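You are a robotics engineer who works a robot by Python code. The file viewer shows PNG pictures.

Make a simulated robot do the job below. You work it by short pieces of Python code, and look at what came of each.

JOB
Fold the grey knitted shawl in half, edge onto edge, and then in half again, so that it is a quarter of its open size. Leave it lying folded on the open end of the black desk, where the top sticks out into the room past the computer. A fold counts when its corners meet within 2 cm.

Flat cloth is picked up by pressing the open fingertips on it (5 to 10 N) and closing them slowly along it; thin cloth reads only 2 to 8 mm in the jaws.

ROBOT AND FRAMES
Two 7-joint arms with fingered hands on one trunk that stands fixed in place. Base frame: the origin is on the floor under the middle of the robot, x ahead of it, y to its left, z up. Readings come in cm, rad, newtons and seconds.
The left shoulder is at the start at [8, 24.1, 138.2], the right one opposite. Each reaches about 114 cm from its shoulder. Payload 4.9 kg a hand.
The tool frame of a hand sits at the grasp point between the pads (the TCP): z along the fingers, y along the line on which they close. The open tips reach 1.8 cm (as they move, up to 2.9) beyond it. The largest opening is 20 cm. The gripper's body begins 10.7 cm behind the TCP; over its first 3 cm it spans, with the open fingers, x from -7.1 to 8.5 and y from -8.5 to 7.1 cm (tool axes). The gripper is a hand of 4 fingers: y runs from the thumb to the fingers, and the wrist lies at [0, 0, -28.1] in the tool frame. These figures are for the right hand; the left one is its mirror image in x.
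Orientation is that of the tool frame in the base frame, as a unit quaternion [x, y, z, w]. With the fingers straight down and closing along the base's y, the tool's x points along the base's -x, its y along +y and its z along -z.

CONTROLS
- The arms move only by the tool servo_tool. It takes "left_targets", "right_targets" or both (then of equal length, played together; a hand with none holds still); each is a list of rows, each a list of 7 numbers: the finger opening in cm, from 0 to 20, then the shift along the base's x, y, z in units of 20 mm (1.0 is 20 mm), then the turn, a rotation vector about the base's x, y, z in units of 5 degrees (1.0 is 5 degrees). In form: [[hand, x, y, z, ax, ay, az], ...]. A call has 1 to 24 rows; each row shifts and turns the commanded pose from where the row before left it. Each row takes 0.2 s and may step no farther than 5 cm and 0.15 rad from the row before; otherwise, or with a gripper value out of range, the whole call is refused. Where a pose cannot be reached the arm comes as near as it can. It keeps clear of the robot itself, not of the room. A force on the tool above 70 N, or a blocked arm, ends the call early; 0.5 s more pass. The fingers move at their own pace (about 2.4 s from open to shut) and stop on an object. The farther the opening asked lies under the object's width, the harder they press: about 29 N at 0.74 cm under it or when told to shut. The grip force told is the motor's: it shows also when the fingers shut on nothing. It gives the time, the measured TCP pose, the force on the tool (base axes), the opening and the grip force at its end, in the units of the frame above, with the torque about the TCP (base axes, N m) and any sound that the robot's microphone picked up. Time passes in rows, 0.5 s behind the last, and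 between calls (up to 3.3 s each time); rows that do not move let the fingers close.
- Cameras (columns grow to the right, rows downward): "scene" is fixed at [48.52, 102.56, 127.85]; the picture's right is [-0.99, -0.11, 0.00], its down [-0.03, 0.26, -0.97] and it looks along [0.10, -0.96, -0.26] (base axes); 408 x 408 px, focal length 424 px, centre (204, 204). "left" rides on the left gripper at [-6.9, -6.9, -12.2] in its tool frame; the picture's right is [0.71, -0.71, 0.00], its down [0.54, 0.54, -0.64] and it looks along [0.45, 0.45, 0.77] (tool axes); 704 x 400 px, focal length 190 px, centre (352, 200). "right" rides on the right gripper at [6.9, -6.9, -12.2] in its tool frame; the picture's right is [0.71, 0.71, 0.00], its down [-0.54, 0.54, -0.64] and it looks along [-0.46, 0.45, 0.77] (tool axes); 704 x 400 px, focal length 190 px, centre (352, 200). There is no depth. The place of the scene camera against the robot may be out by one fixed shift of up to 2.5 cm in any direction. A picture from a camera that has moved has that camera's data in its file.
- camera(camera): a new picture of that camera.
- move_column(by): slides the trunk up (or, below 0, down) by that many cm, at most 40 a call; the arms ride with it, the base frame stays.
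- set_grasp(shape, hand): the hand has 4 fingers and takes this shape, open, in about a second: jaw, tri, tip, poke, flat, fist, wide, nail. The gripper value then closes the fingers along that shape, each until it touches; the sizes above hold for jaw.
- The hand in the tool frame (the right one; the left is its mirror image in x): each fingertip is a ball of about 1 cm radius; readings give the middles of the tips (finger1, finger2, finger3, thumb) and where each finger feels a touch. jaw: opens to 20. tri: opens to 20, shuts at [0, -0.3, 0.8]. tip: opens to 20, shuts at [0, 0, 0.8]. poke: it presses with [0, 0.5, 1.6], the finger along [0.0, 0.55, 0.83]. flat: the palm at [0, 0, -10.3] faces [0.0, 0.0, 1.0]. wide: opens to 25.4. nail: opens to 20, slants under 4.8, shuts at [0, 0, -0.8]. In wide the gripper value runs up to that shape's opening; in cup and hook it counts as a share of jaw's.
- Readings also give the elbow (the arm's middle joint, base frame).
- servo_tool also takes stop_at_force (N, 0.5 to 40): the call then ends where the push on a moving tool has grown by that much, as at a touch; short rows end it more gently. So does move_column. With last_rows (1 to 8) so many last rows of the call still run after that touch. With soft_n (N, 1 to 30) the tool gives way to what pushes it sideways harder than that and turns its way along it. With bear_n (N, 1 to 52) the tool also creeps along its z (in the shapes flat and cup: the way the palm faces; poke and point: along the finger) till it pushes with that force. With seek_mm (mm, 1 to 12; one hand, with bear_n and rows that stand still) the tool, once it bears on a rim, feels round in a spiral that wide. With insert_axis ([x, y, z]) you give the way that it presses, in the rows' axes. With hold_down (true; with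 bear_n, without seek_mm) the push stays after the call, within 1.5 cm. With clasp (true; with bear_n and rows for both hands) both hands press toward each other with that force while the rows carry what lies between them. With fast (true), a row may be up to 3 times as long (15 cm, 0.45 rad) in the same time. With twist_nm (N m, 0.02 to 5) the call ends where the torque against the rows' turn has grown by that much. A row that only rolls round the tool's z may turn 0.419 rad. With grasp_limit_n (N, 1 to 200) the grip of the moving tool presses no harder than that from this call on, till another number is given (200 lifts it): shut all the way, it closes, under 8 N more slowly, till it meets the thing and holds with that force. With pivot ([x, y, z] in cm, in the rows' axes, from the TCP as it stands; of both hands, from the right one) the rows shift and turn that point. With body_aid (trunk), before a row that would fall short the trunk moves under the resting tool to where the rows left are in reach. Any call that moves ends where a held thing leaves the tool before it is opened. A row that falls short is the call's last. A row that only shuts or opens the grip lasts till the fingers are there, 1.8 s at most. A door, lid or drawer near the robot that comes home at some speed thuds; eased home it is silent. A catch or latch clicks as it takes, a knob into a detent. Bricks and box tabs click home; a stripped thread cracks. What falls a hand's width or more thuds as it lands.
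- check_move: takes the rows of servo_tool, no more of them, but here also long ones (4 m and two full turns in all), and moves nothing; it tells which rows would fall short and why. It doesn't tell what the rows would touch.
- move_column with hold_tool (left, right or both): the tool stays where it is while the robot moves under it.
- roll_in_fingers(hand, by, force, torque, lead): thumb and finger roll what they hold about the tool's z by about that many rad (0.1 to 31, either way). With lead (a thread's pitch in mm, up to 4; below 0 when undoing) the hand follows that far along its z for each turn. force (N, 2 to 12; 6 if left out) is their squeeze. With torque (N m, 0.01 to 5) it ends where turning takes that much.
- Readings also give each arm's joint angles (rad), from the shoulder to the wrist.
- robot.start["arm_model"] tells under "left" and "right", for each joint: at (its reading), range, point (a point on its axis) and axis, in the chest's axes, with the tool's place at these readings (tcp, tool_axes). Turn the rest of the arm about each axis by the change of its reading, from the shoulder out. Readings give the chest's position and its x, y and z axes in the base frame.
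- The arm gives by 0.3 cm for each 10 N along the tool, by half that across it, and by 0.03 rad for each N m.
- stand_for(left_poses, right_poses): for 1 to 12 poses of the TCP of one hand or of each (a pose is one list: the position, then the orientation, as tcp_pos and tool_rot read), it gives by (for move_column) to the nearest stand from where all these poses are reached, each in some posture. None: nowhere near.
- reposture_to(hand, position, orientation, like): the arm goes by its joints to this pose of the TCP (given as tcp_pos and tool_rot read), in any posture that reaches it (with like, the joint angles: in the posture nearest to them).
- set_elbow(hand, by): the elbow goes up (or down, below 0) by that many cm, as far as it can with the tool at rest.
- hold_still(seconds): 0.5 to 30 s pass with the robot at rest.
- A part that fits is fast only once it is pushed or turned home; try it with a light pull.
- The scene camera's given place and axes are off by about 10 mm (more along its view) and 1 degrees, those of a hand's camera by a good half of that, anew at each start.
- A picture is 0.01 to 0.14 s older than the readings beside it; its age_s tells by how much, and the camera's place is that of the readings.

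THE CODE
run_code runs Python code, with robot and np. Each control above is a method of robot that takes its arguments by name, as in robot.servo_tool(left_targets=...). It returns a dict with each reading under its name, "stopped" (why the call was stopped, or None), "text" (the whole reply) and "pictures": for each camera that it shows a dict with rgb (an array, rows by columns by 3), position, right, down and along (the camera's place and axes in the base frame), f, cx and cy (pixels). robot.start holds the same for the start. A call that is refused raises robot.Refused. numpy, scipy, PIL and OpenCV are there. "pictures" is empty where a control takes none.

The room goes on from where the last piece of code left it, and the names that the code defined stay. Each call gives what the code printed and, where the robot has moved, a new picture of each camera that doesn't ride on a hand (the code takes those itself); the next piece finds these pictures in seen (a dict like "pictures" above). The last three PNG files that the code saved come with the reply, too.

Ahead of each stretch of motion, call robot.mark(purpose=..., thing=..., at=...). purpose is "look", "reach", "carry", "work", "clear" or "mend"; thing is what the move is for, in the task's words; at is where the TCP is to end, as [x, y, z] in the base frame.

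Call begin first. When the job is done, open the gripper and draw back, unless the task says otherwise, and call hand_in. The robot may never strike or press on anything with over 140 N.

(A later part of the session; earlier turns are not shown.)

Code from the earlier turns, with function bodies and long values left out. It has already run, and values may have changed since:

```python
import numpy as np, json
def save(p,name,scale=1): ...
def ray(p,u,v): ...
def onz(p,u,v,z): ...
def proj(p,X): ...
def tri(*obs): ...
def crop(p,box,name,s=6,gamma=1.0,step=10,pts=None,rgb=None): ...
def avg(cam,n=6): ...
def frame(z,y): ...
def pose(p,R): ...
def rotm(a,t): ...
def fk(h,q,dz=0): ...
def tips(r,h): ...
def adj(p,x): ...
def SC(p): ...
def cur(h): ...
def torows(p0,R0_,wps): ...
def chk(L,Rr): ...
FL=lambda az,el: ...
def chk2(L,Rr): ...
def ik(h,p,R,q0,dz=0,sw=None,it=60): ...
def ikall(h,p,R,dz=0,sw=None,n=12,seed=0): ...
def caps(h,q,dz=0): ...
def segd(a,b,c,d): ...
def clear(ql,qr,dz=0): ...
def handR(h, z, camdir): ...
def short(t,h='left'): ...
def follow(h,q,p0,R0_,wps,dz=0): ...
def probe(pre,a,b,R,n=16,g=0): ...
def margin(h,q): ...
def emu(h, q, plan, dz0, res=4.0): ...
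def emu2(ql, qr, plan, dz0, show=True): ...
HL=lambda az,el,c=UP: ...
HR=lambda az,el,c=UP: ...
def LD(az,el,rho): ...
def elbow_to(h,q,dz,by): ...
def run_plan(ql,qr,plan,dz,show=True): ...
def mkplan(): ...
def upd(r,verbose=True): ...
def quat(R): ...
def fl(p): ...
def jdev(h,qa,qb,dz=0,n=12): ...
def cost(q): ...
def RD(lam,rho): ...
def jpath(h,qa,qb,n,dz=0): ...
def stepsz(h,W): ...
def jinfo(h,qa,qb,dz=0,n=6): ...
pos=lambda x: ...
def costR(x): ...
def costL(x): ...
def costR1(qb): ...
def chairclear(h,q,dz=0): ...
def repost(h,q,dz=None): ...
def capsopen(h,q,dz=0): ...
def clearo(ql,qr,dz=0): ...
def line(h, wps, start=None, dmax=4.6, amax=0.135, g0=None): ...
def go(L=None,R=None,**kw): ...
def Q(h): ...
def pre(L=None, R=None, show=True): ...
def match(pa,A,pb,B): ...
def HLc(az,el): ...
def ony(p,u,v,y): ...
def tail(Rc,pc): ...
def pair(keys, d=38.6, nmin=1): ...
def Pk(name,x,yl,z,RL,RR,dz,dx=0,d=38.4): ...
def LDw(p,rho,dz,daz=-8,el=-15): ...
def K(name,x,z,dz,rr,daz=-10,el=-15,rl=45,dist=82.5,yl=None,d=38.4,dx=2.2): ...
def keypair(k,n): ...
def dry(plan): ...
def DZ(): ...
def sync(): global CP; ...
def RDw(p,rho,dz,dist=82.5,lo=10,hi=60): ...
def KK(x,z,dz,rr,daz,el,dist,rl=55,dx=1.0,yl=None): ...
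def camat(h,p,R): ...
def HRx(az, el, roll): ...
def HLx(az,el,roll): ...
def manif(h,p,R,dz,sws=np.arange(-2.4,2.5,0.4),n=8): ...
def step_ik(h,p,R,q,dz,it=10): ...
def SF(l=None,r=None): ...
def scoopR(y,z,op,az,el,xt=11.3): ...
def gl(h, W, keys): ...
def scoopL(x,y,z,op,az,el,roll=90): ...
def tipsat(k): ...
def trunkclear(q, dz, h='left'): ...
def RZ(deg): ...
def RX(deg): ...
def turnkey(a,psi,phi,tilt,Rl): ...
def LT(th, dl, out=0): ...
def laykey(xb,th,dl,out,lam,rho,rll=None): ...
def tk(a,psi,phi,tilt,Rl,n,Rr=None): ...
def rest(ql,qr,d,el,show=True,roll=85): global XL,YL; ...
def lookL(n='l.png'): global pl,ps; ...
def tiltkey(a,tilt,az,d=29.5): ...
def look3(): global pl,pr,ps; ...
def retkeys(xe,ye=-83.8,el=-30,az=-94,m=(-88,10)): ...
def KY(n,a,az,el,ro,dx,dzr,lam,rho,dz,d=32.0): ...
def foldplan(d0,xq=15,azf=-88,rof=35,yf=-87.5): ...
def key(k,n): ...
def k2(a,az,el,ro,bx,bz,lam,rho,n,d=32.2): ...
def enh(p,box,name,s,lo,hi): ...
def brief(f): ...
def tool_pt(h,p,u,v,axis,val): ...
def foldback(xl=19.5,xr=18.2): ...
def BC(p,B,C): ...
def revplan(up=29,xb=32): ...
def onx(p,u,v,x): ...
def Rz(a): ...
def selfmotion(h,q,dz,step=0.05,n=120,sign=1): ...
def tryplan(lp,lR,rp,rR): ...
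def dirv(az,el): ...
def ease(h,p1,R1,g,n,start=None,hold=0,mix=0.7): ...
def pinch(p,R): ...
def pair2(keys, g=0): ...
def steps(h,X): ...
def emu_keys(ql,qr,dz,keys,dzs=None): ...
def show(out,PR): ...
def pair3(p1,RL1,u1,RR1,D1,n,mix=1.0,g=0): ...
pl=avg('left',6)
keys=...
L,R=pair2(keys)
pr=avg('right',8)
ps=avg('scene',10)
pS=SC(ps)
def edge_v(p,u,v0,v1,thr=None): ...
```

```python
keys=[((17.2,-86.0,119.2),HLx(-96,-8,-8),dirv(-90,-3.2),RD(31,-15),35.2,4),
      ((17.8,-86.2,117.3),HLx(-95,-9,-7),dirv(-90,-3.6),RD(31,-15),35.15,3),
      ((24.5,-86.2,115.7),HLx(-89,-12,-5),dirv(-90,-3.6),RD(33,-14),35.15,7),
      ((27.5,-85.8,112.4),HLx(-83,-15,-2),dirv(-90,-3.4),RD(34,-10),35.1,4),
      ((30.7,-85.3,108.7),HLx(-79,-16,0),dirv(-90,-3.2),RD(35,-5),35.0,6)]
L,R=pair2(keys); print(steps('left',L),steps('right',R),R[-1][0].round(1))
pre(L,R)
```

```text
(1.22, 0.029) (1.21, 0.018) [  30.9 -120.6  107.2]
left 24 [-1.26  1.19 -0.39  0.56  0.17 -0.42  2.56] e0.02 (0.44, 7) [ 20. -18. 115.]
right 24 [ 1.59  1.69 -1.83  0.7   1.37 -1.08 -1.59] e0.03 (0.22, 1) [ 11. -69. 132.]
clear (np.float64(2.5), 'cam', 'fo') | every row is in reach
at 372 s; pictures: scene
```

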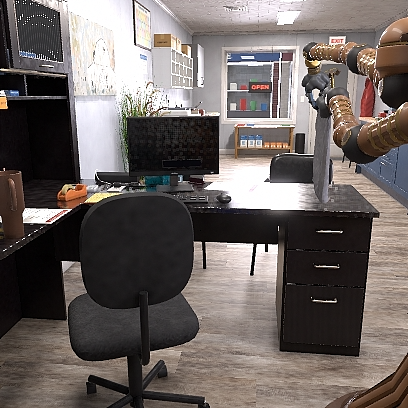

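```python
robot.mark(purpose='work',thing='grey knitted shawl: lay the lower half on the desk for the second fold',at=[30.7,-85.3,108.7])
Lrest,Rrest=L[14:],R[14:]
r=go(L[:14],R[:14])
pl=avg('left',6); pr=avg('right',8); ps=avg('scene',6)
save(pr,'r.png',1.8); enh(pr,(370,70,470,160),'r2.png',11,30,220); enh(ps,(285,160,345,215),'s.png',14,0,220)
```

```text
t 375.5 stopped None dz -9.7
  left [24.26, -86.14, 115.79] q [-1.24  1.18 -0.43  0.7   0.49 -0.45  2.36] el [19.83, -16.94, 115.25] w 0.0 gf 15.0 F [0.0, -5.8, -0.7]
  right [25.07, -121.85, 114.13] q [ 1.56  1.75 -1.84  0.55  1.38 -1.21 -1.79] el [12.79, -68.37, 135.67] w 0.02 gf 14.7 F [0.3, 3.9, -0.2]
   ["left joints allow a turn about the tool's z of: [6.283, -1.222]", "right joints allow a turn about the tool's z of: [4.887, -1.047]", 'stops so far: 1']
at 376 s; pictures: scene, r.png, r2.png, s.png
```

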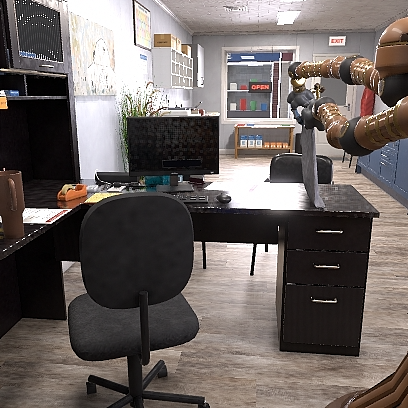

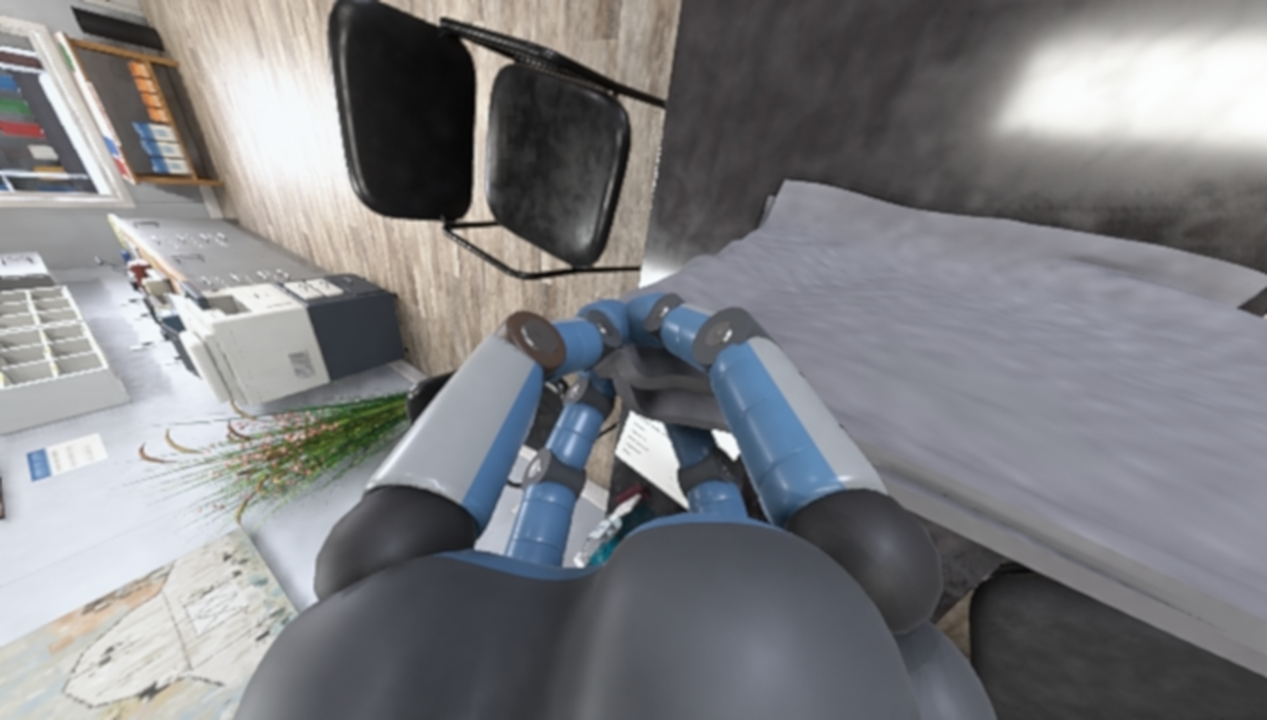

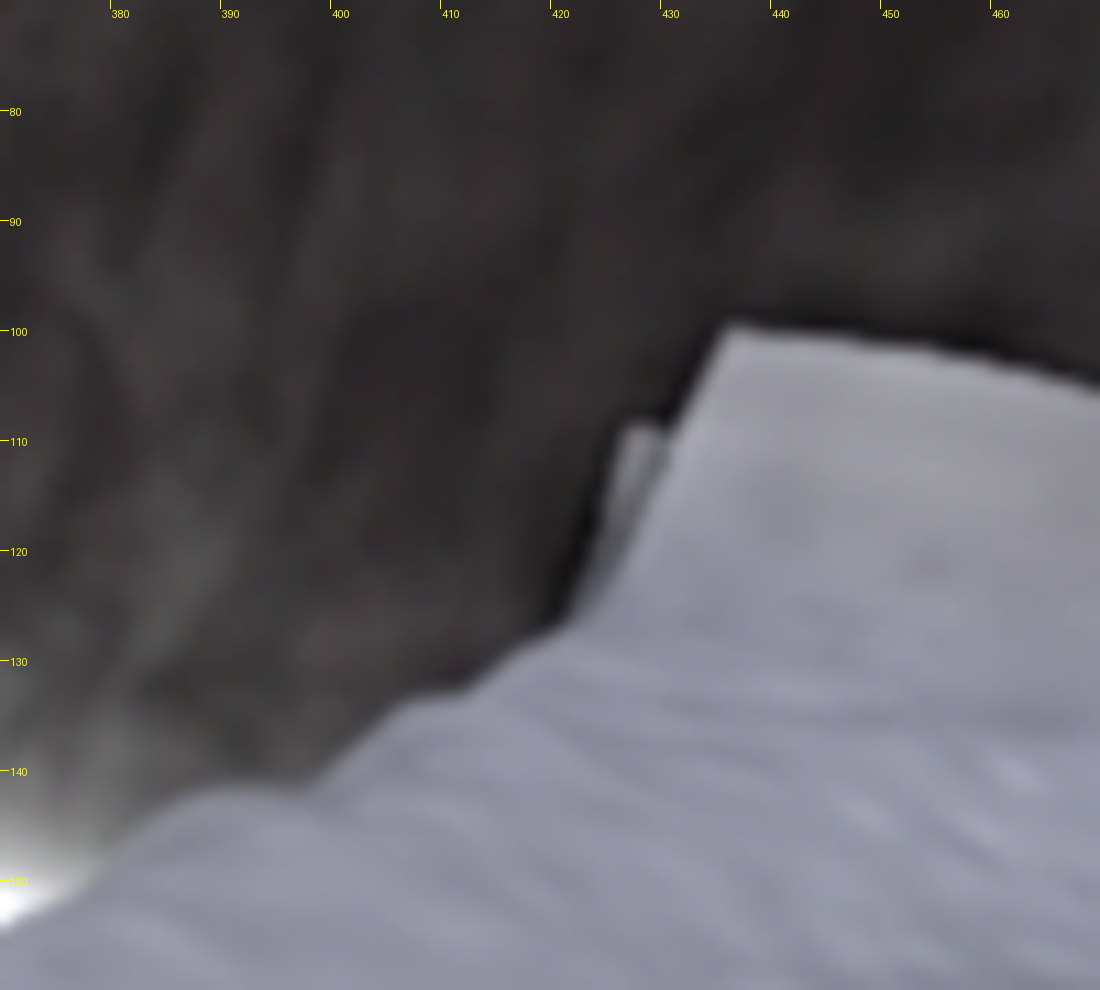

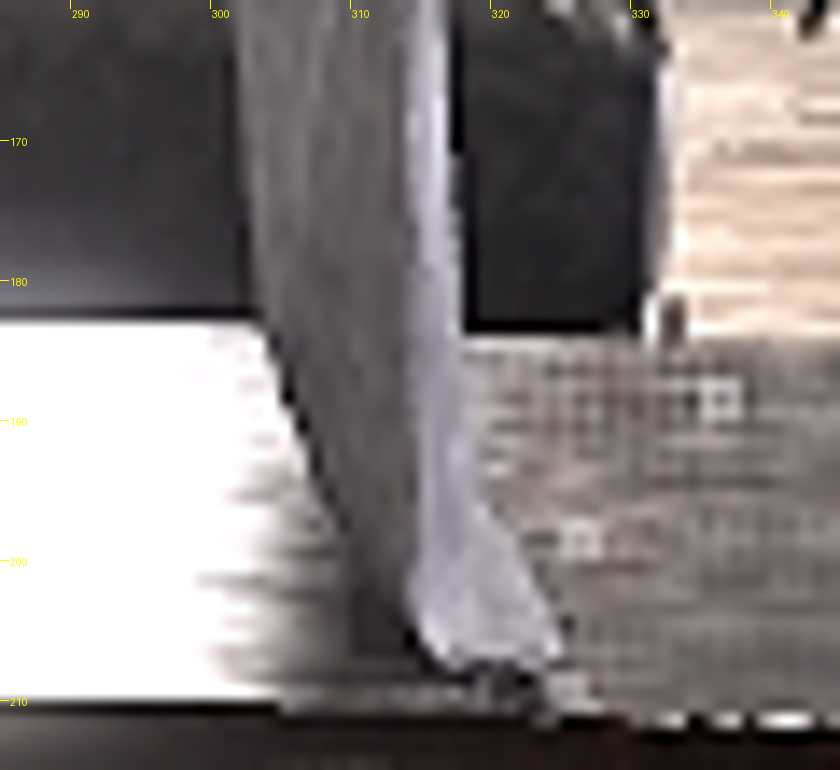

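```python
BC(pr,(436,99.3),(426.7,108.3))
for zb,zc in ((76.4,76.4),(76.7,76.3),(77,76.3),(77.3,76.3)): print(zb,zc,(onz(pr,426.7,108.3,zc)-onz(pr,436,99.3,zb)).round(2))
print('hem of upper layer',[onz(pr,u,v,z).round(1).tolist() for u,v,z in ((436,99.3,76.7),(431,110,77),(426,121,78),(422,127,80))])
print('bottom edge',[onz(pr,u,edge_v(pr,u,90,175),76.8).round(1).tolist() for u in (440,460,480,500,530,560,600,640,680,700)])
save(pl,'l.png',1.8)
```

```text
B [  15.73 -125.11   77.  ] C [  17.7  -126.65   76.4 ] C-B [ 1.98 -1.55]
76.4 76.4 [ 2.   -1.43  0.  ]
76.7 76.3 [ 1.99 -1.51 -0.4 ]
77 76.3 [ 1.98 -1.57 -0.7 ]
77.3 76.3 [ 1.96 -1.63 -1.  ]
hem of upper layer [[15.7, -125.2, 76.7], [17.9, -125.5, 77.0], [20.2, -125.6, 78.0], [21.5, -125.7, 80.0]]
bottom edge [[15.9, -124.2, 76.8], [15.8, -120.2, 76.8], [16.4, -116.2, 76.8], [17.0, -112.5, 76.8], [17.0, -107.8, 76.8], [12.1, -105.9, 76.8], [11.7, -101.3, 76.8], [11.3, -97.3, 76.8], [11.0, -93.7, 76.8], [10.8, -92.1, 76.8]]
at 376 s; pictures: l.png
```

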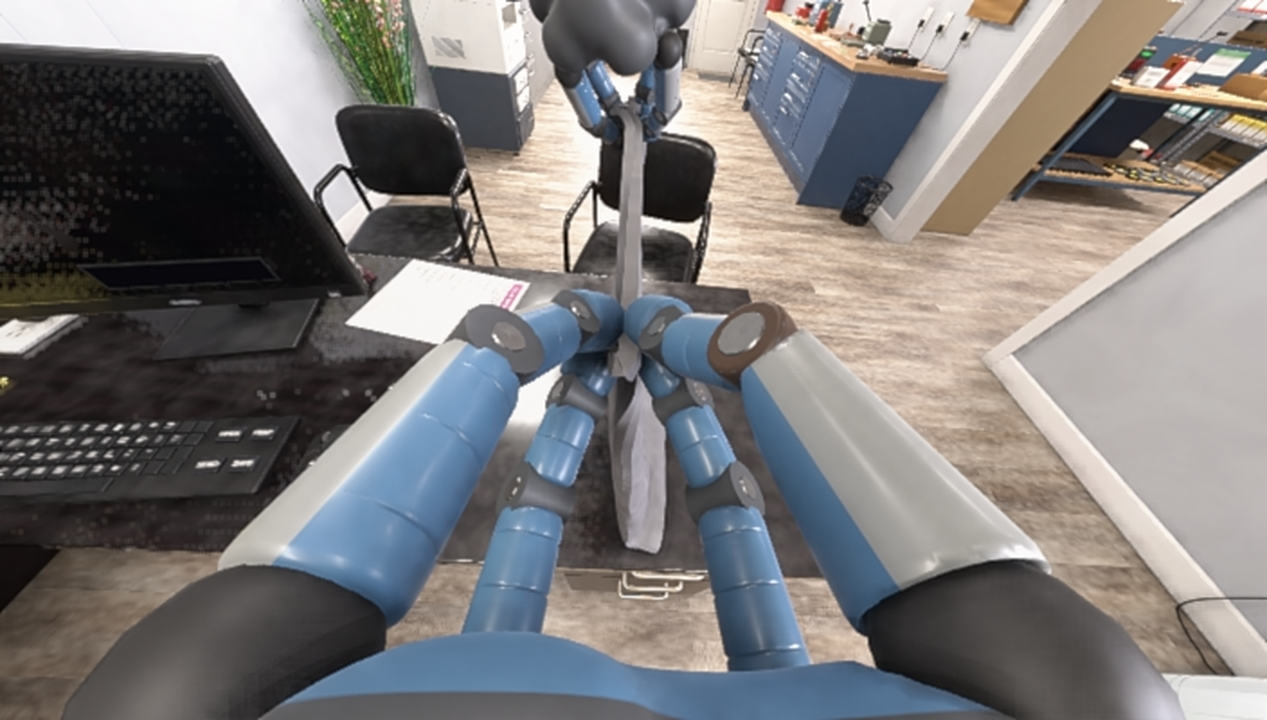

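```python
ql0=Q('left'); qr0=Q('right'); dz0=DZ()
def full(h,q,p,R,dz,n=8): 
    o=emu(h,q,[(np.array(p,float),R,dz,n)],DZ())[0]; return o[-1][0],o[-1][1]
for dz in (dz0,-3):
  for lam,rho in ((40,-50),(45,-60),(50,-70),(50,-80),(55,-80),(55,-95),(60,-105)):
    s='dz%d lam%d rho%d'%(dz,lam,rho)
    for lp,rp,az in (((17.5,-85.5,120),(22,-120.3,118.5),-95),((24,-85.5,113),(28,-120.3,111.5),-92)):
        qr,er=full('right',qr0,rp,RD(lam,rho),dz)
        best=None
        for ro in (-20,0,25,45):
            ql,el_=full('left',ql0,lp,HLx(az,-8,ro),dz)
            for sg in (1,-1):
                for q,e,m in selfmotion('right',qr,dz,step=0.1,n=14,sign=sg):
                    if m[0]<0.06: break
                    c=clear(ql,q,dz)
                    if best is None or c[0]>best[0][0]: best=(c,ro,e.round(0),q.round(1),el_)
        s+=' | e%.1f'%er+(' clr %.1f %s ro%d el%s q4 %.1f eL%.1f'%(best[0][0],best[0][1:],best[1],best[2],best[3][3],best[4]) if best else ' none')
    print(s)
```

```text
dz-9 lam40 rho-50 | e0.0 clr 2.3 ('fo', 'up') ro25 el[ 18. -67. 139.] q4 0.7 eL0.0 | e0.0 clr 2.3 ('palm', 'fo') ro45 el[ 24. -66. 131.] q4 0.4 eL0.0
dz-9 lam45 rho-60 | e0.1 clr 2.6 ('fo', 'up') ro45 el[ 17. -67. 139.] q4 0.8 eL0.0 | e0.0 clr 1.7 ('palm', 'fo') ro45 el[ 23. -67. 131.] q4 0.6 eL0.0
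dz-9 lam50 rho-70 | e0.0 clr 0.8 ('palm', 'fo') ro45 el[ 16. -68. 139.] q4 0.9 eL0.0 | e0.0 clr 0.5 ('palm', 'fo') ro45 el[ 22. -67. 131.] q4 0.7 eL0.0
dz-9 lam50 rho-80 | e0.0 clr -1.1 ('palm', 'fo') ro25 el[ 16. -68. 137.] q4 0.9 eL0.0 | e0.0 clr -1.8 ('palm', 'fo') ro25 el[ 23. -67. 128.] q4 0.6 eL0.1
dz-9 lam55 rho-80 | e0.0 clr -0.8 ('palm', 'fo') ro45 el[ 14. -68. 138.] q4 1.0 eL0.0 | e0.0 clr -0.9 ('palm', 'fo') ro45 el[ 20. -68. 131.] q4 0.8 eL0.0
dz-9 lam55 rho-95 | e0.0 clr -3.8 ('palm', 'fo') ro25 el[ 14. -68. 135.] q4 1.0 eL0.0 | e0.0 clr -4.3 ('palm', 'fo') ro25 el[ 21. -68. 128.] q4 0.8 eL0.1
dz-9 lam60 rho-105 | e0.0 clr -4.9 ('palm', 'fo') ro-20 el[ 12. -69. 136.] q4 1.1 eL0.0 | e0.0 clr -5.3 ('palm', 'fo') ro-20 el[ 18. -68. 128.] q4 0.9 eL0.0
dz-3 lam40 rho-50 | e0.0 clr 5.7 ('palm', 'fo') ro45 el[ 17. -68. 142.] q4 0.7 eL0.0 | e0.0 clr 3.5 ('cam', 'fo') ro25 el[ 25. -66. 132.] q4 0.3 eL0.0
dz-3 lam45 rho-60 | e0.0 clr 4.4 ('palm', 'fo') ro45 el[ 17. -68. 142.] q4 0.8 eL0.0 | e0.0 clr 3.0 ('palm', 'fo') ro45 el[ 24. -66. 133.] q4 0.5 eL0.0
dz-3 lam50 rho-70 | e0.0 clr 2.7 ('palm', 'fo') ro45 el[ 16. -68. 141.] q4 0.9 eL0.0 | e0.0 clr 1.7 ('palm', 'fo') ro25 el[ 23. -67. 133.] q4 0.6 eL0.0
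dz-3 lam50 rho-80 | e0.0 clr 0.8 ('palm', 'fo') ro25 el[ 17. -68. 139.] q4 0.9 eL0.0 | e0.0 clr -1.0 ('palm', 'fo') ro25 el[ 25. -66. 129.] q4 0.5 eL0.0
dz-3 lam55 rho-80 | e0.0 clr 0.9 ('cam', 'fo') ro25 el[ 15. -68. 141.] q4 1.0 eL0.0 | e0.0 clr -0.7 ('palm', 'fo') ro45 el[ 21. -68. 132.] q4 0.7 eL0.0
dz-3 lam55 rho-95 | e0.0 clr -2.2 ('palm', 'fo') ro25 el[ 16. -69. 137.] q4 0.9 eL0.0 | e0.0 clr -3.6 ('palm', 'fo') ro25 el[ 23. -67. 128.] q4 0.6 eL0.0
dz-3 lam60 rho-105 | e0.0 clr -3.8 ('palm', 'fo') ro25 el[ 13. -69. 137.] q4 1.0 eL0.0 | e0.0 clr -4.8 ('palm', 'fo') ro25 el[ 20. -68. 129.] q4 0.7 eL0.0
at 376 s; pictures: none, as the robot has not moved
```

```python
pr=avg('right',14); pl=avg('left',14)
enh(pr,(320,175,420,250),'r.png',12,30,150); enh(pr,(470,220,704,400),'r2.png',5,70,190); enh(pl,(320,35,385,185),'l.png',8,50,200)
```

```text
at 378 s; pictures: r.png, r2.png, l.png
```

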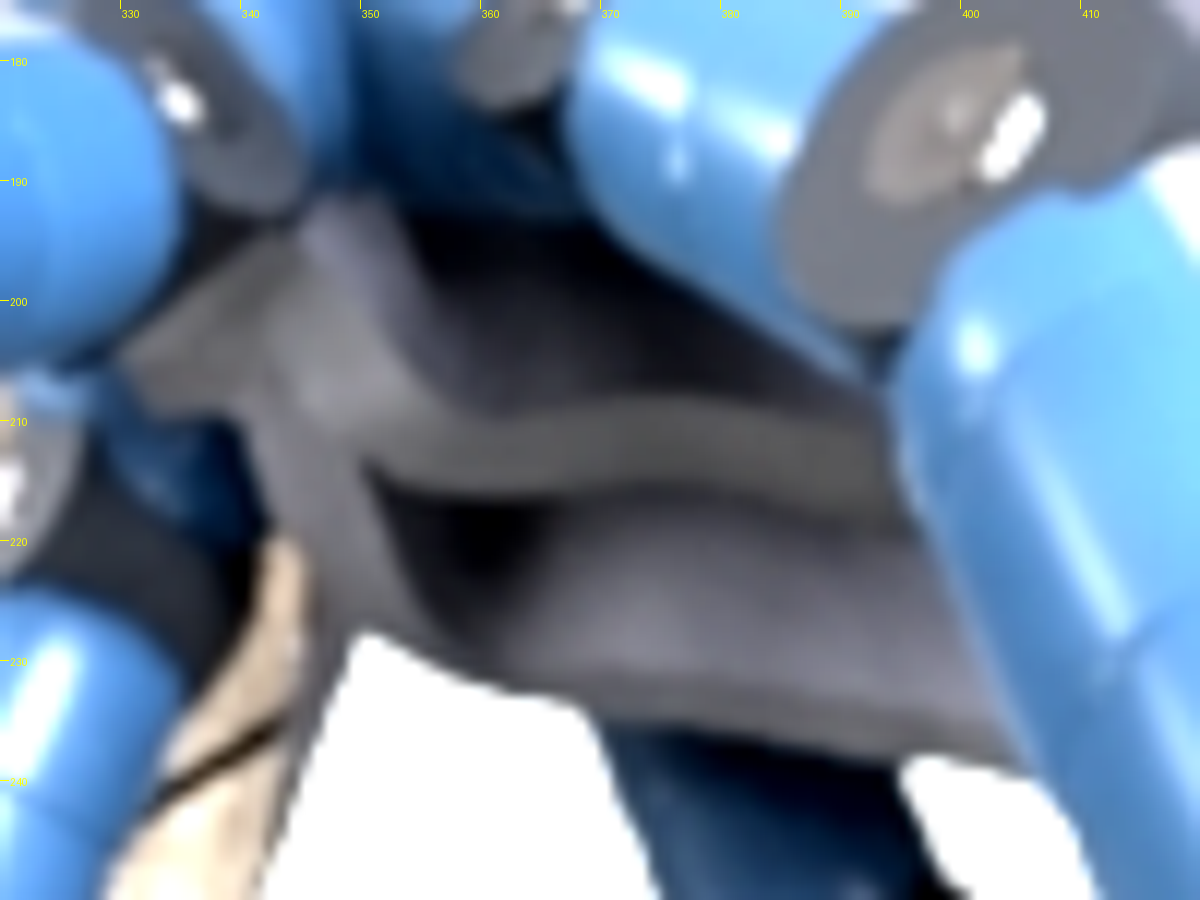

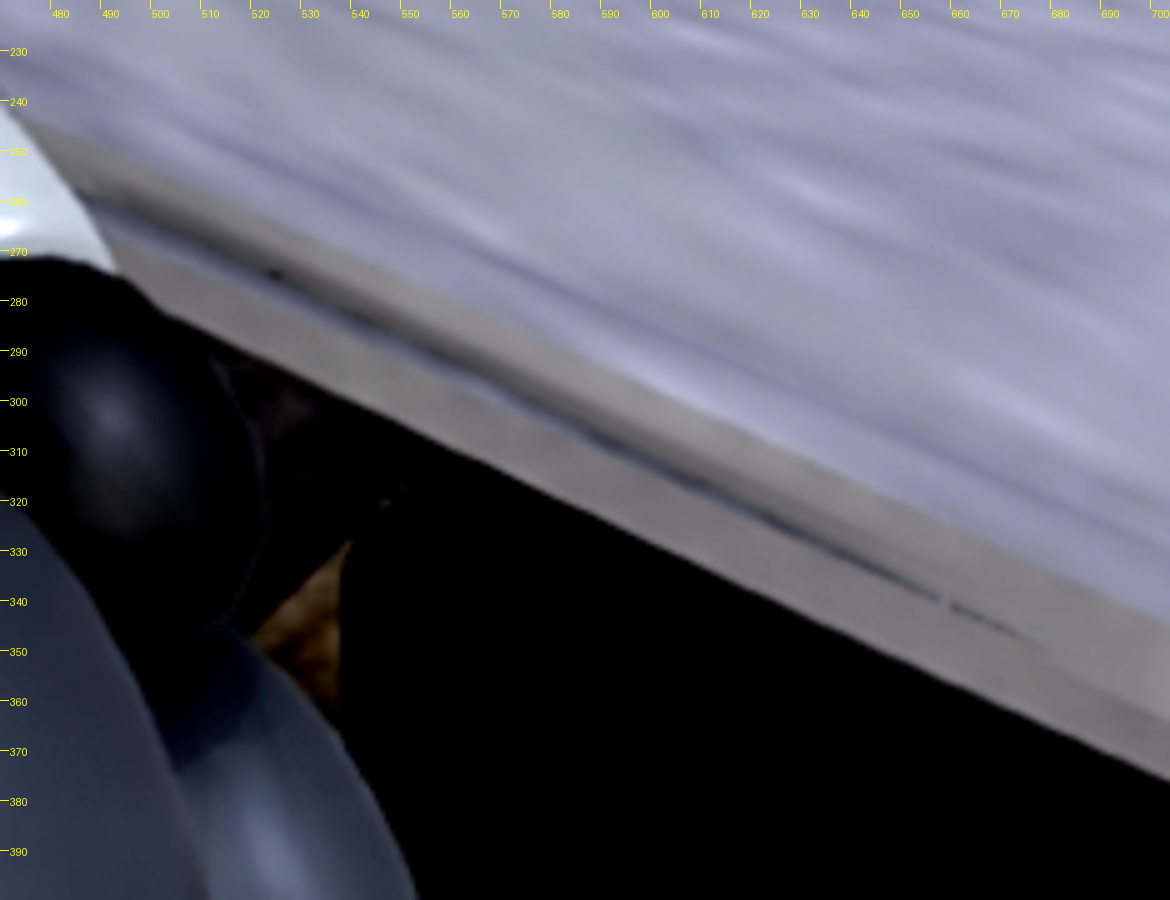

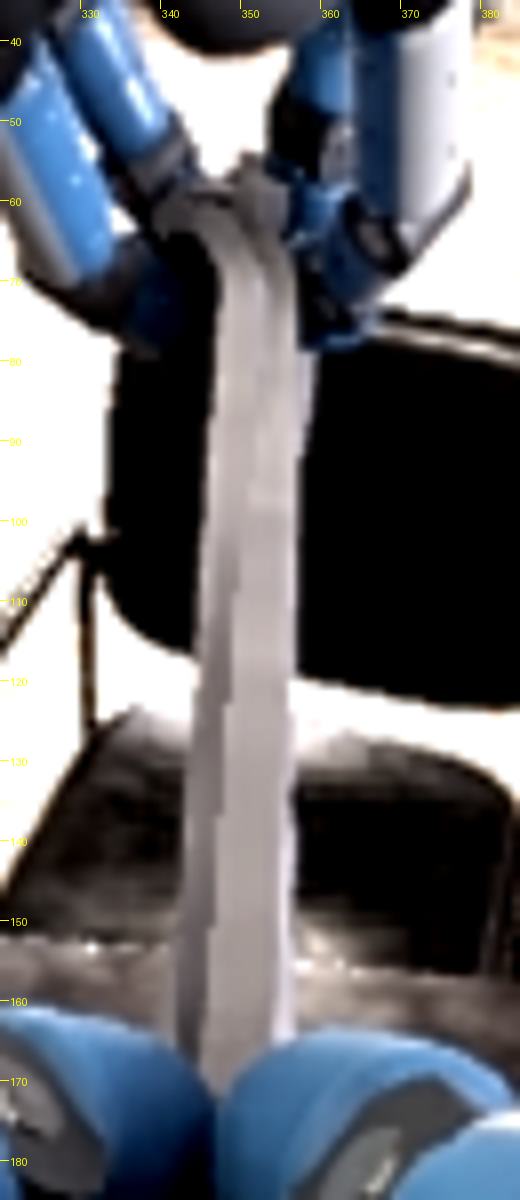

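```python
def U(lp,RL,rx,rz,D):
    a=pinch(lp,RL); dx=rx-a[0]; dz_=rz-a[2]; return np.array([dx,-np.sqrt(D*D-dx*dx-dz_*dz_),dz_])/D
def K(lp,az,el,ro,rx,rz,lam,rho,D,n):
    RL=HLx(az,el,ro); return (lp,RL,U(lp,RL,rx,rz,D),RD(lam,rho),D,n)
for rho,lam,ro,el in ((-57,45,45,-8),(-50,42,45,-6),(-57,47,60,-4)):
    keys=[K((24.0,-85.6,116.6),-92,el,ro,27.8,113.7,lam,rho,34.7,10),
          K((18.3,-85.6,115.3),-96,el,ro,21.5,112.2,lam,rho,34.7,9)]
    L,R=pair2(keys); print(rho,lam,ro,steps('left',L),steps('right',R),R[9][0].round(1),R[-1][0].round(1))
    pre(L[:10],R[:10]); pre(L,R)
```

```text
-57 45 45 (0.95, 0.089) (1.11, 0.077) [  28.3 -120.2  114. ] [  22.  -120.3  112.5]
left 10 [-1.11  1.25 -0.84  0.72  0.72 -0.32  1.65] e0.05 (0.63, 1) [ 24. -17. 116.]
right 10 [ 1.36  1.72 -2.22  0.63  0.99 -1.34 -1.76] e0.00 (0.34, 3) [ 21. -67. 132.]
clear (np.float64(-1.4), 'cam', 'fo') | left hand would fall short: row 6 (row 6: the arm would meet the other arm; short by 0.0 cm and 0.052 rad; another posture of the arm reaches the last pose; with body_aid the robot looks for a place from which the rows are in reach)
left 19 [-1.14  1.22 -0.86  0.75  0.76 -0.31  1.62] e0.05 (0.63, 1) [ 23. -17. 115.]
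right 19 [ 1.5   1.77 -2.24  0.84  0.96 -1.33 -1.67] e0.02 (0.33, 3) [ 14. -69. 134.]
clear (np.float64(-1.4), 'cam', 'fo') | left hand would fall short: row 6 (row 6: the arm would meet the other arm; short by 0.0 cm and 0.052 rad; another posture of the arm reaches the last pose; with body_aid the robot looks for a place from which the rows are in reach)
-50 42 45 (0.95, 0.089) (1.11, 0.064) [  28.3 -120.3  114.1] [  22.  -120.3  112.6]
left 10 [-1.1   1.24 -0.86  0.72  0.7  -0.27  1.68] e0.05 (0.63, 1) [ 25. -16. 116.]
right 10 [ 1.35  1.72 -2.16  0.56  1.06 -1.33 -1.78] e0.05 (0.36, 1) [ 21. -67. 132.]
clear (np.float64(-1.1), 'cam', 'fo') | left hand would fall short: row 6 (row 6: the arm would meet the other arm; short by 0.1 cm and 0.087 rad; another posture of the arm reaches the last pose; with body_aid the robot looks for a place from which the rows are in reach)
left 19 [-1.13  1.22 -0.89  0.76  0.74 -0.26  1.66] e0.05 (0.63, 1) [ 23. -17. 115.]
right 19 [ 1.51  1.77 -2.17  0.79  1.04 -1.32 -1.68] e0.05 (0.36, 1) [ 14. -69. 134.]
clear (np.float64(-1.1), 'cam', 'fo') | left hand would fall short: row 6 (row 6: the arm would meet the other arm; short by 0.1 cm and 0.087 rad; another posture of the arm reaches the last pose; with body_aid the robot looks for a place from which the rows are in reach)
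-57 47 60 (0.95, 0.115) (1.11, 0.078) [  28.3 -120.2  114. ] [  22.  -120.2  112.5]
left 10 [-1.07  1.26 -1.    0.72  0.62 -0.19  1.62] e0.04 (0.64, 1) [ 26. -16. 116.]
right 10 [ 1.39  1.75 -2.23  0.72  0.97 -1.33 -1.72] e0.05 (0.34, 3) [ 19. -68. 133.]
clear (np.float64(-0.4), 'cam', 'fo') | every row is in reach
left 19 [-1.1   1.25 -1.03  0.75  0.65 -0.18  1.61] e0.04 (0.64, 1) [ 24. -16. 116.]
right 19 [ 1.52  1.79 -2.24  0.9   0.94 -1.31 -1.63] e0.05 (0.32, 3) [ 13. -69. 135.]
clear (np.float64(-0.4), 'cam', 'fo') | every row is in reach
at 378 s; pictures: scene
```

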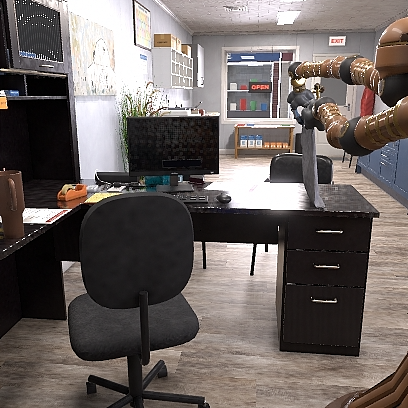

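```python
for rho,lam,ro,el in ((-55,46,62,0),(-55,46,62,4),(-50,44,60,2),(-55,50,75,2)):
    keys=[K((24.0,-85.8,116.3),-91,el-2,ro*0.72,26,113.7,36,-22,35.0,6),
          K((23.5,-85.5,116.5),-93,el,ro,27.8,113.7,lam,rho,34.7,6),
          K((18.3,-85.5,115.3),-97,el,ro,21.5,112.2,lam,rho,34.7,9)]
    L,R=pair2(keys); print(rho,lam,ro,el,steps('left',L),steps('right',R),R[11][0].round(1),R[-1][0].round(1))
    A=emu('left',Q('left'),[(w[0],w[1],DZ(),1) for w in L],DZ()); B=emu('right',Q('right'),[(w[0],w[1],DZ(),1) for w in R],DZ())
    print([float(clear(a[-1][0],b[-1][0],DZ())[0]) for a,b in zip(A,B)][::2], clear(A[11][-1][0],B[11][-1][0],DZ()),clear(A[-1][-1][0],B[-1][-1][0],DZ()))
    print(chk2(L,R))
```

```text
-55 46 62 0 (0.88, 0.149) (1.2, 0.1) [  28.3 -120.1  114.1] [  22.  -120.1  112.6]
[2.1, 1.6, 2.8, 4.1, 4.2, 2.6, 1.9, 2.1, 2.6, 3.1, 3.7] (np.float64(1.8), 'palm', 'fo') (np.float64(3.7), 'palm', 'fo')
every row is in reach
-55 46 62 4 (0.88, 0.151) (1.2, 0.1) [  28.3 -120.1  114.1] [  22.  -120.1  112.6]
[2.2, 2.0, 3.5, 4.8, 4.9, 3.4, 2.6, 2.9, 3.3, 3.8, 4.4] (np.float64(2.6), 'palm', 'fo') (np.float64(4.4), 'palm', 'fo')
every row is in reach
-50 44 60 2 (0.88, 0.146) (1.2, 0.085) [  28.3 -120.1  114.1] [  22.  -120.2  112.6]
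[2.1, 1.8, 3.1, 4.3, 4.4, 3.4, 2.8, 3.1, 3.6, 4.1, 4.8] (np.float64(2.8), 'palm', 'fo') (np.float64(4.8), 'palm', 'fo')
every row is in reach
-55 50 75 2 (0.88, 0.176) (1.2, 0.104) [  28.3 -120.   114. ] [  22.  -120.1  112.5]
[2.0, 1.8, 4.0, 5.9, 5.0, 3.5, 2.7, 2.9, 3.3, 3.7, 4.1] (np.float64(2.7), 'palm', 'fo') (np.float64(4.1), 'palm', 'fo')
every row is in reach
at 378 s; pictures: scene
```

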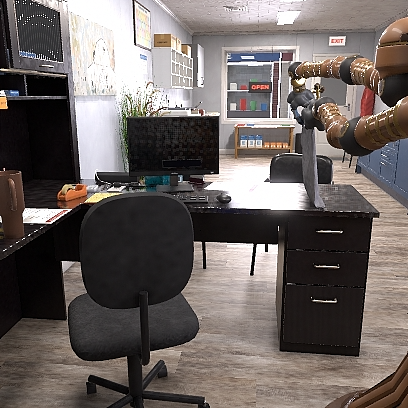

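```python
rho,lam,ro,el=-58,47,60,2
keys=[K((24.0,-85.8,116.3),-91,el-2,ro*0.72,26,113.7,36,-22,34.9,7),
      K((23.5,-85.5,116.5),-93,el,ro,27.8,113.7,lam,rho,34.6,7)]
L,R=pair2(keys); print(steps('left',L),steps('right',R)); pre(L,R)
robot.mark(purpose='work',thing='grey knitted shawl: even out the two layers on the desk',at=[23.5,-85.5,116.5])
r=go(L,R)
pl=avg('left',6); pr=avg('right',8); ps=avg('scene',6)
save(pr,'r.png',1.8); save(pl,'l.png',1.8); enh(ps,(280,90,345,215),'s.png',8,0,220)
```

```text
(0.11, 0.125) (0.36, 0.094)
left 14 [-1.09  1.22 -0.97  0.69  0.43 -0.05  1.77] e0.03 (0.63, 1) [ 25. -16. 115.]
right 14 [ 1.39  1.75 -2.24  0.73  0.96 -1.34 -1.71] e0.02 (0.33, 1) [ 19. -68. 133.]
clear (np.float64(1.8), 'cam', 'fo') | every row is in reach
t 381.3 stopped None dz -9.5
  left [23.81, -85.3, 116.6] q [-1.09  1.2  -0.92  0.72  0.38 -0.06  1.76] el [24.61, -15.2, 114.6] w 0.0 gf 14.9 F [-0.2, -2.0, -1.8]
  right [28.01, -119.82, 113.82] q [ 1.42  1.74 -2.19  0.77  0.92 -1.36 -1.7 ] el [17.86, -67.51, 133.94] w 0.02 gf 14.7 F [-1.0, 2.1, -0.5]
   ["left joints allow a turn about the tool's z of: [5.411, -0.349]", "right joints allow a turn about the tool's z of: [2.793, -1.222]", 'stops so far: 1']
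at 382 s; pictures: scene, r.png, l.png, s.png
```

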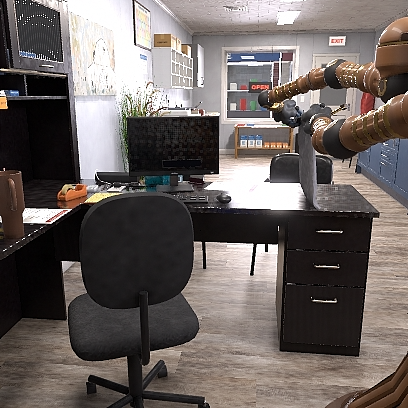

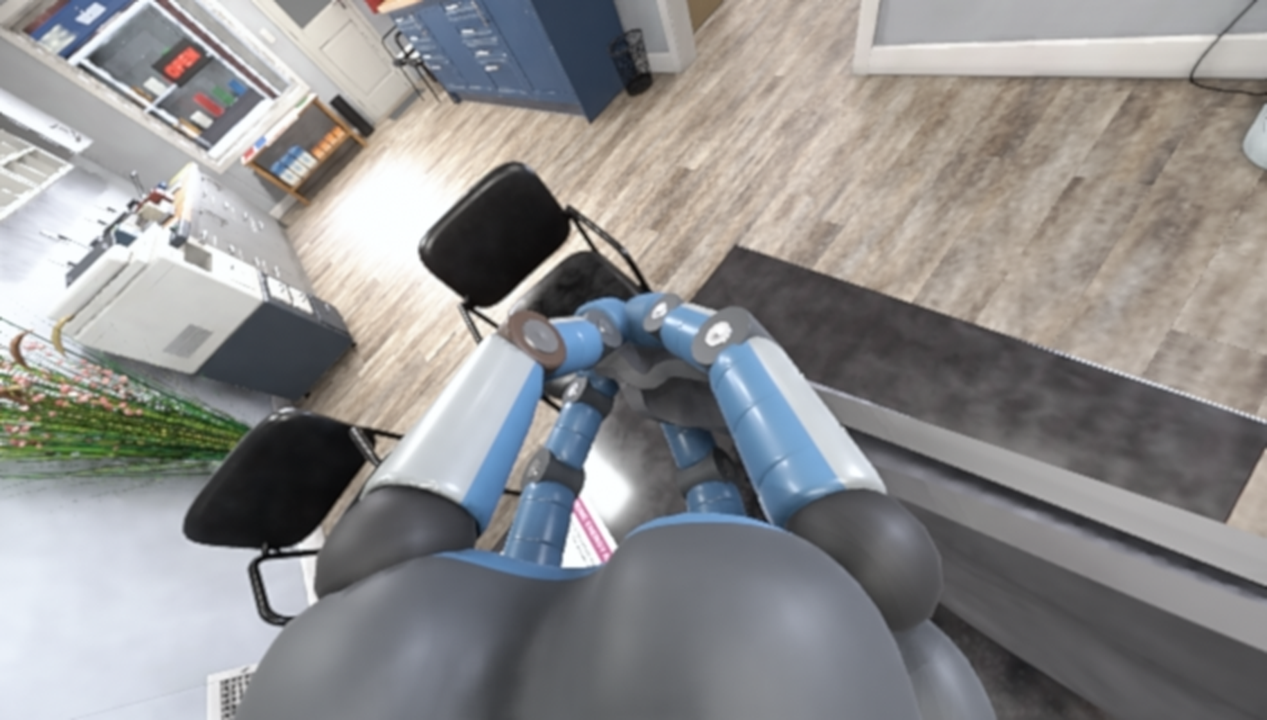

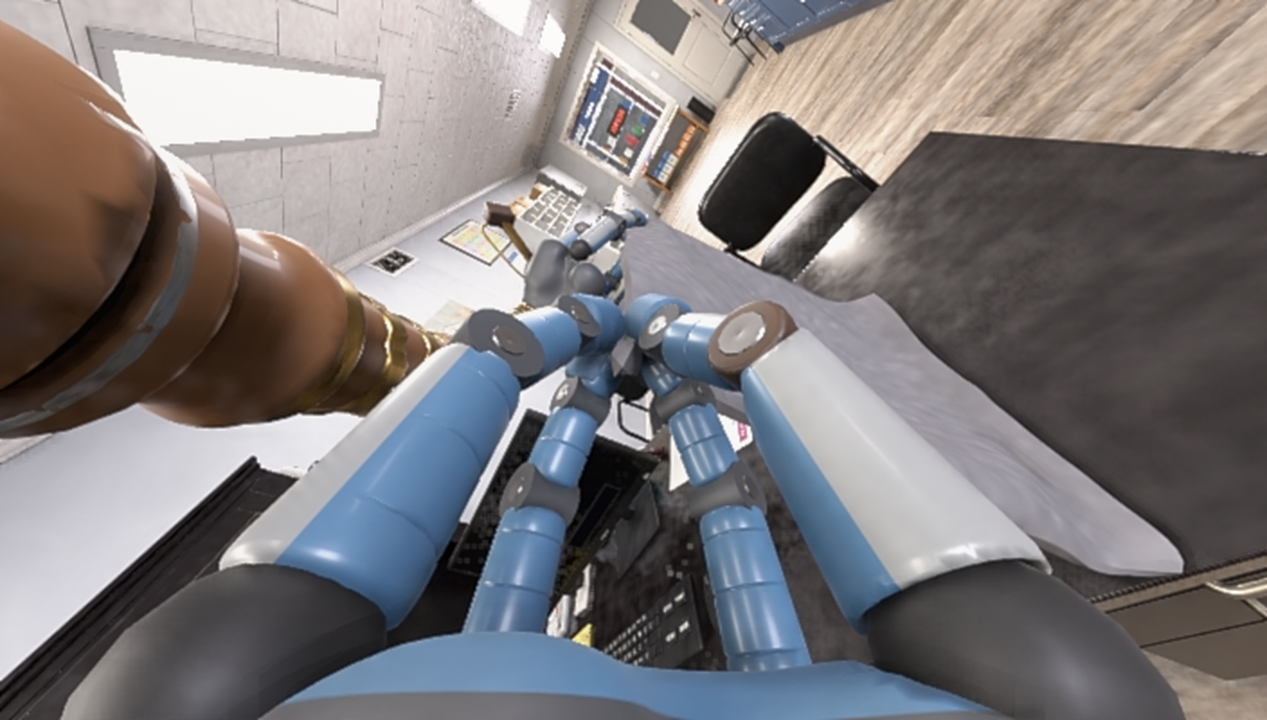

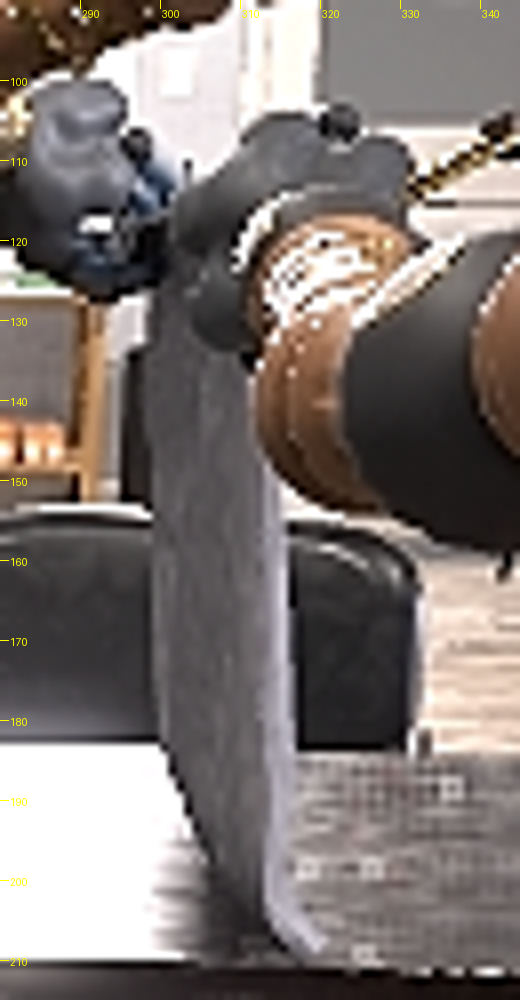

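```python
pl=avg('left',12); pr=avg('right',8)
enh(pl,(440,135,520,200),'l.png',14,30,200); enh(pl,(560,260,704,350),'l2.png',8,30,200); enh(pr,(440,190,704,400),'r.png',4,30,200)
print(onz(pl,487,163.5,76.5),onz(pl,657,316,76.2))
```

```text
[  17.66 -121.98   76.5 ] [ 19.21 -83.09  76.2 ]
at 382 s; pictures: l.png, l2.png, r.png
```

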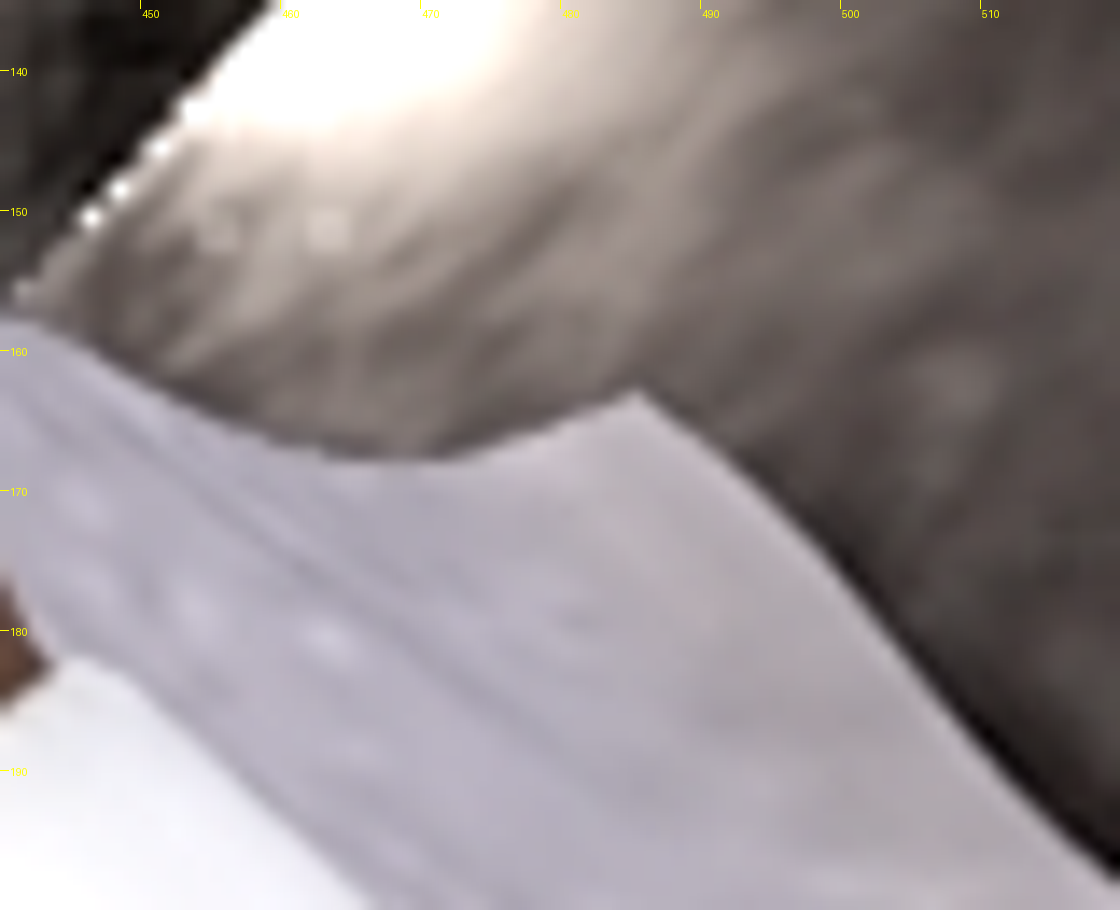

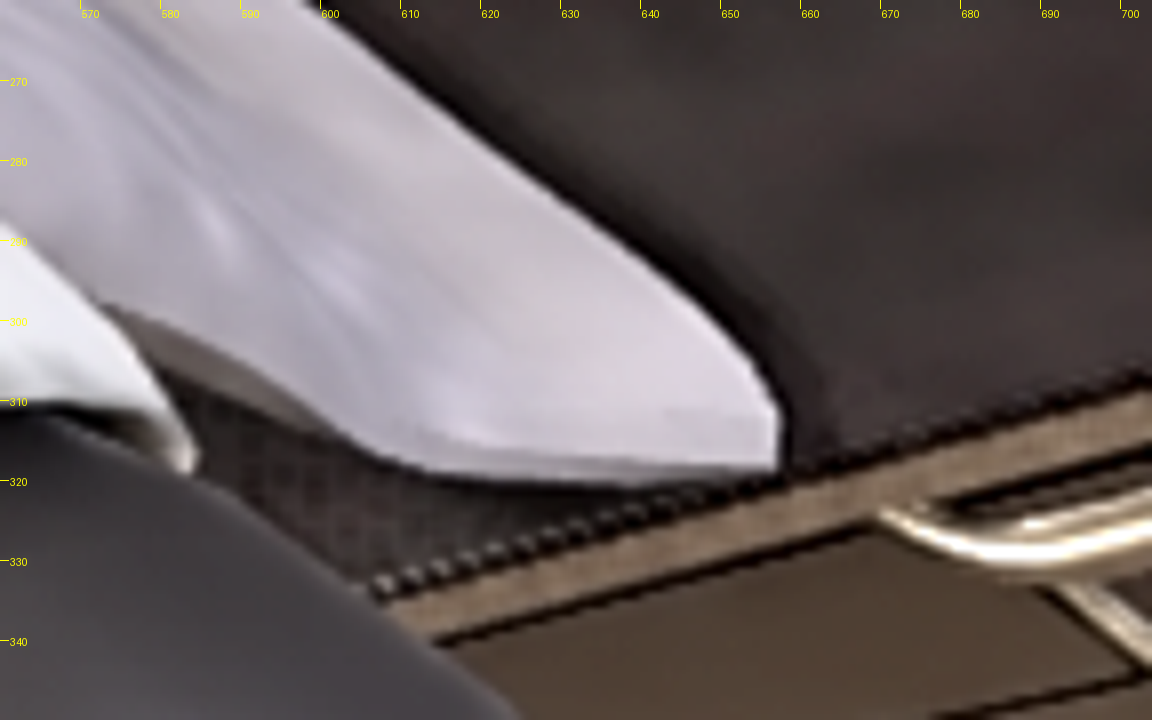

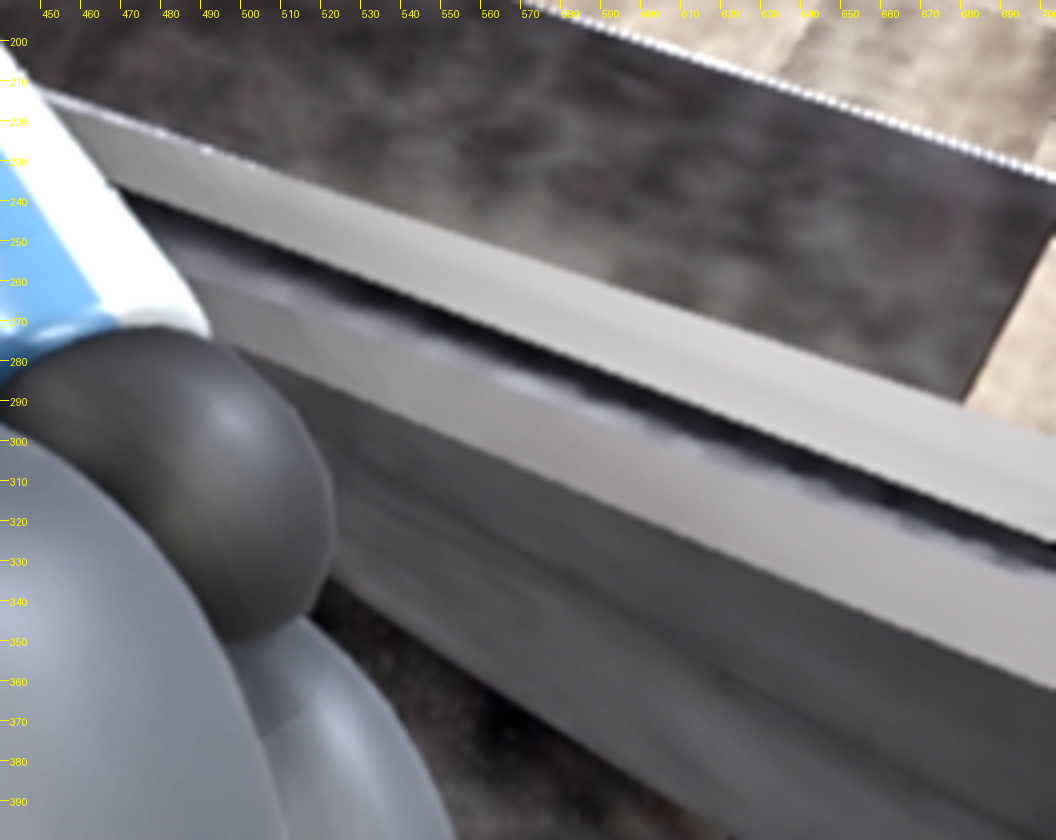

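```python
keys=[K((18.5,-86.3,115.6),-97,el,ro,21.7,113.6,lam,rho,34.6,10)]
L,R=pair3(keys[0][0],keys[0][1],keys[0][2],keys[0][3],keys[0][4],10,mix=0.6); pre(L,R)
r=go(L,R)
pl=avg('left',12); pr=avg('right',6); ps=avg('scene',6)
save(pl,'l.png',1.8); enh(pl,(420,120,520,200),'l2.png',12,30,200); enh(ps,(290,150,350,215),'s.png',12,0,220)
```

```text
left 10 [-1.13  1.26 -1.08  0.64  0.48  0.02  1.83] e0.04 (0.6, 4) [ 23. -17. 116.]
right 10 [ 1.52  1.77 -2.2   0.85  0.9  -1.32 -1.69] e0.01 (0.35, 1) [ 14. -69. 134.]
clear (np.float64(1.6), 'palm', 'fo') | every row is in reach
t 385.3 stopped None dz -9.5
  left [18.3, -86.48, 115.45] q [-1.14  1.24 -1.05  0.65  0.47  0.02  1.8 ] el [23.08, -16.29, 116.19] w 0.0 gf 15.5 F [-0.6, -1.3, -0.3]
  right [22.31, -120.85, 113.97] q [ 1.53  1.77 -2.18  0.87  0.89 -1.34 -1.68] el [13.22, -68.26, 134.89] w 0.02 gf 15.2 F [0.1, 1.3, 0.0]
   ["left joints allow a turn about the tool's z of: [6.283, -1.745]", "right joints allow a turn about the tool's z of: [3.142, -1.396]", 'stops so far: 1']
at 386 s; pictures: scene, l.png, l2.png, s.png
```

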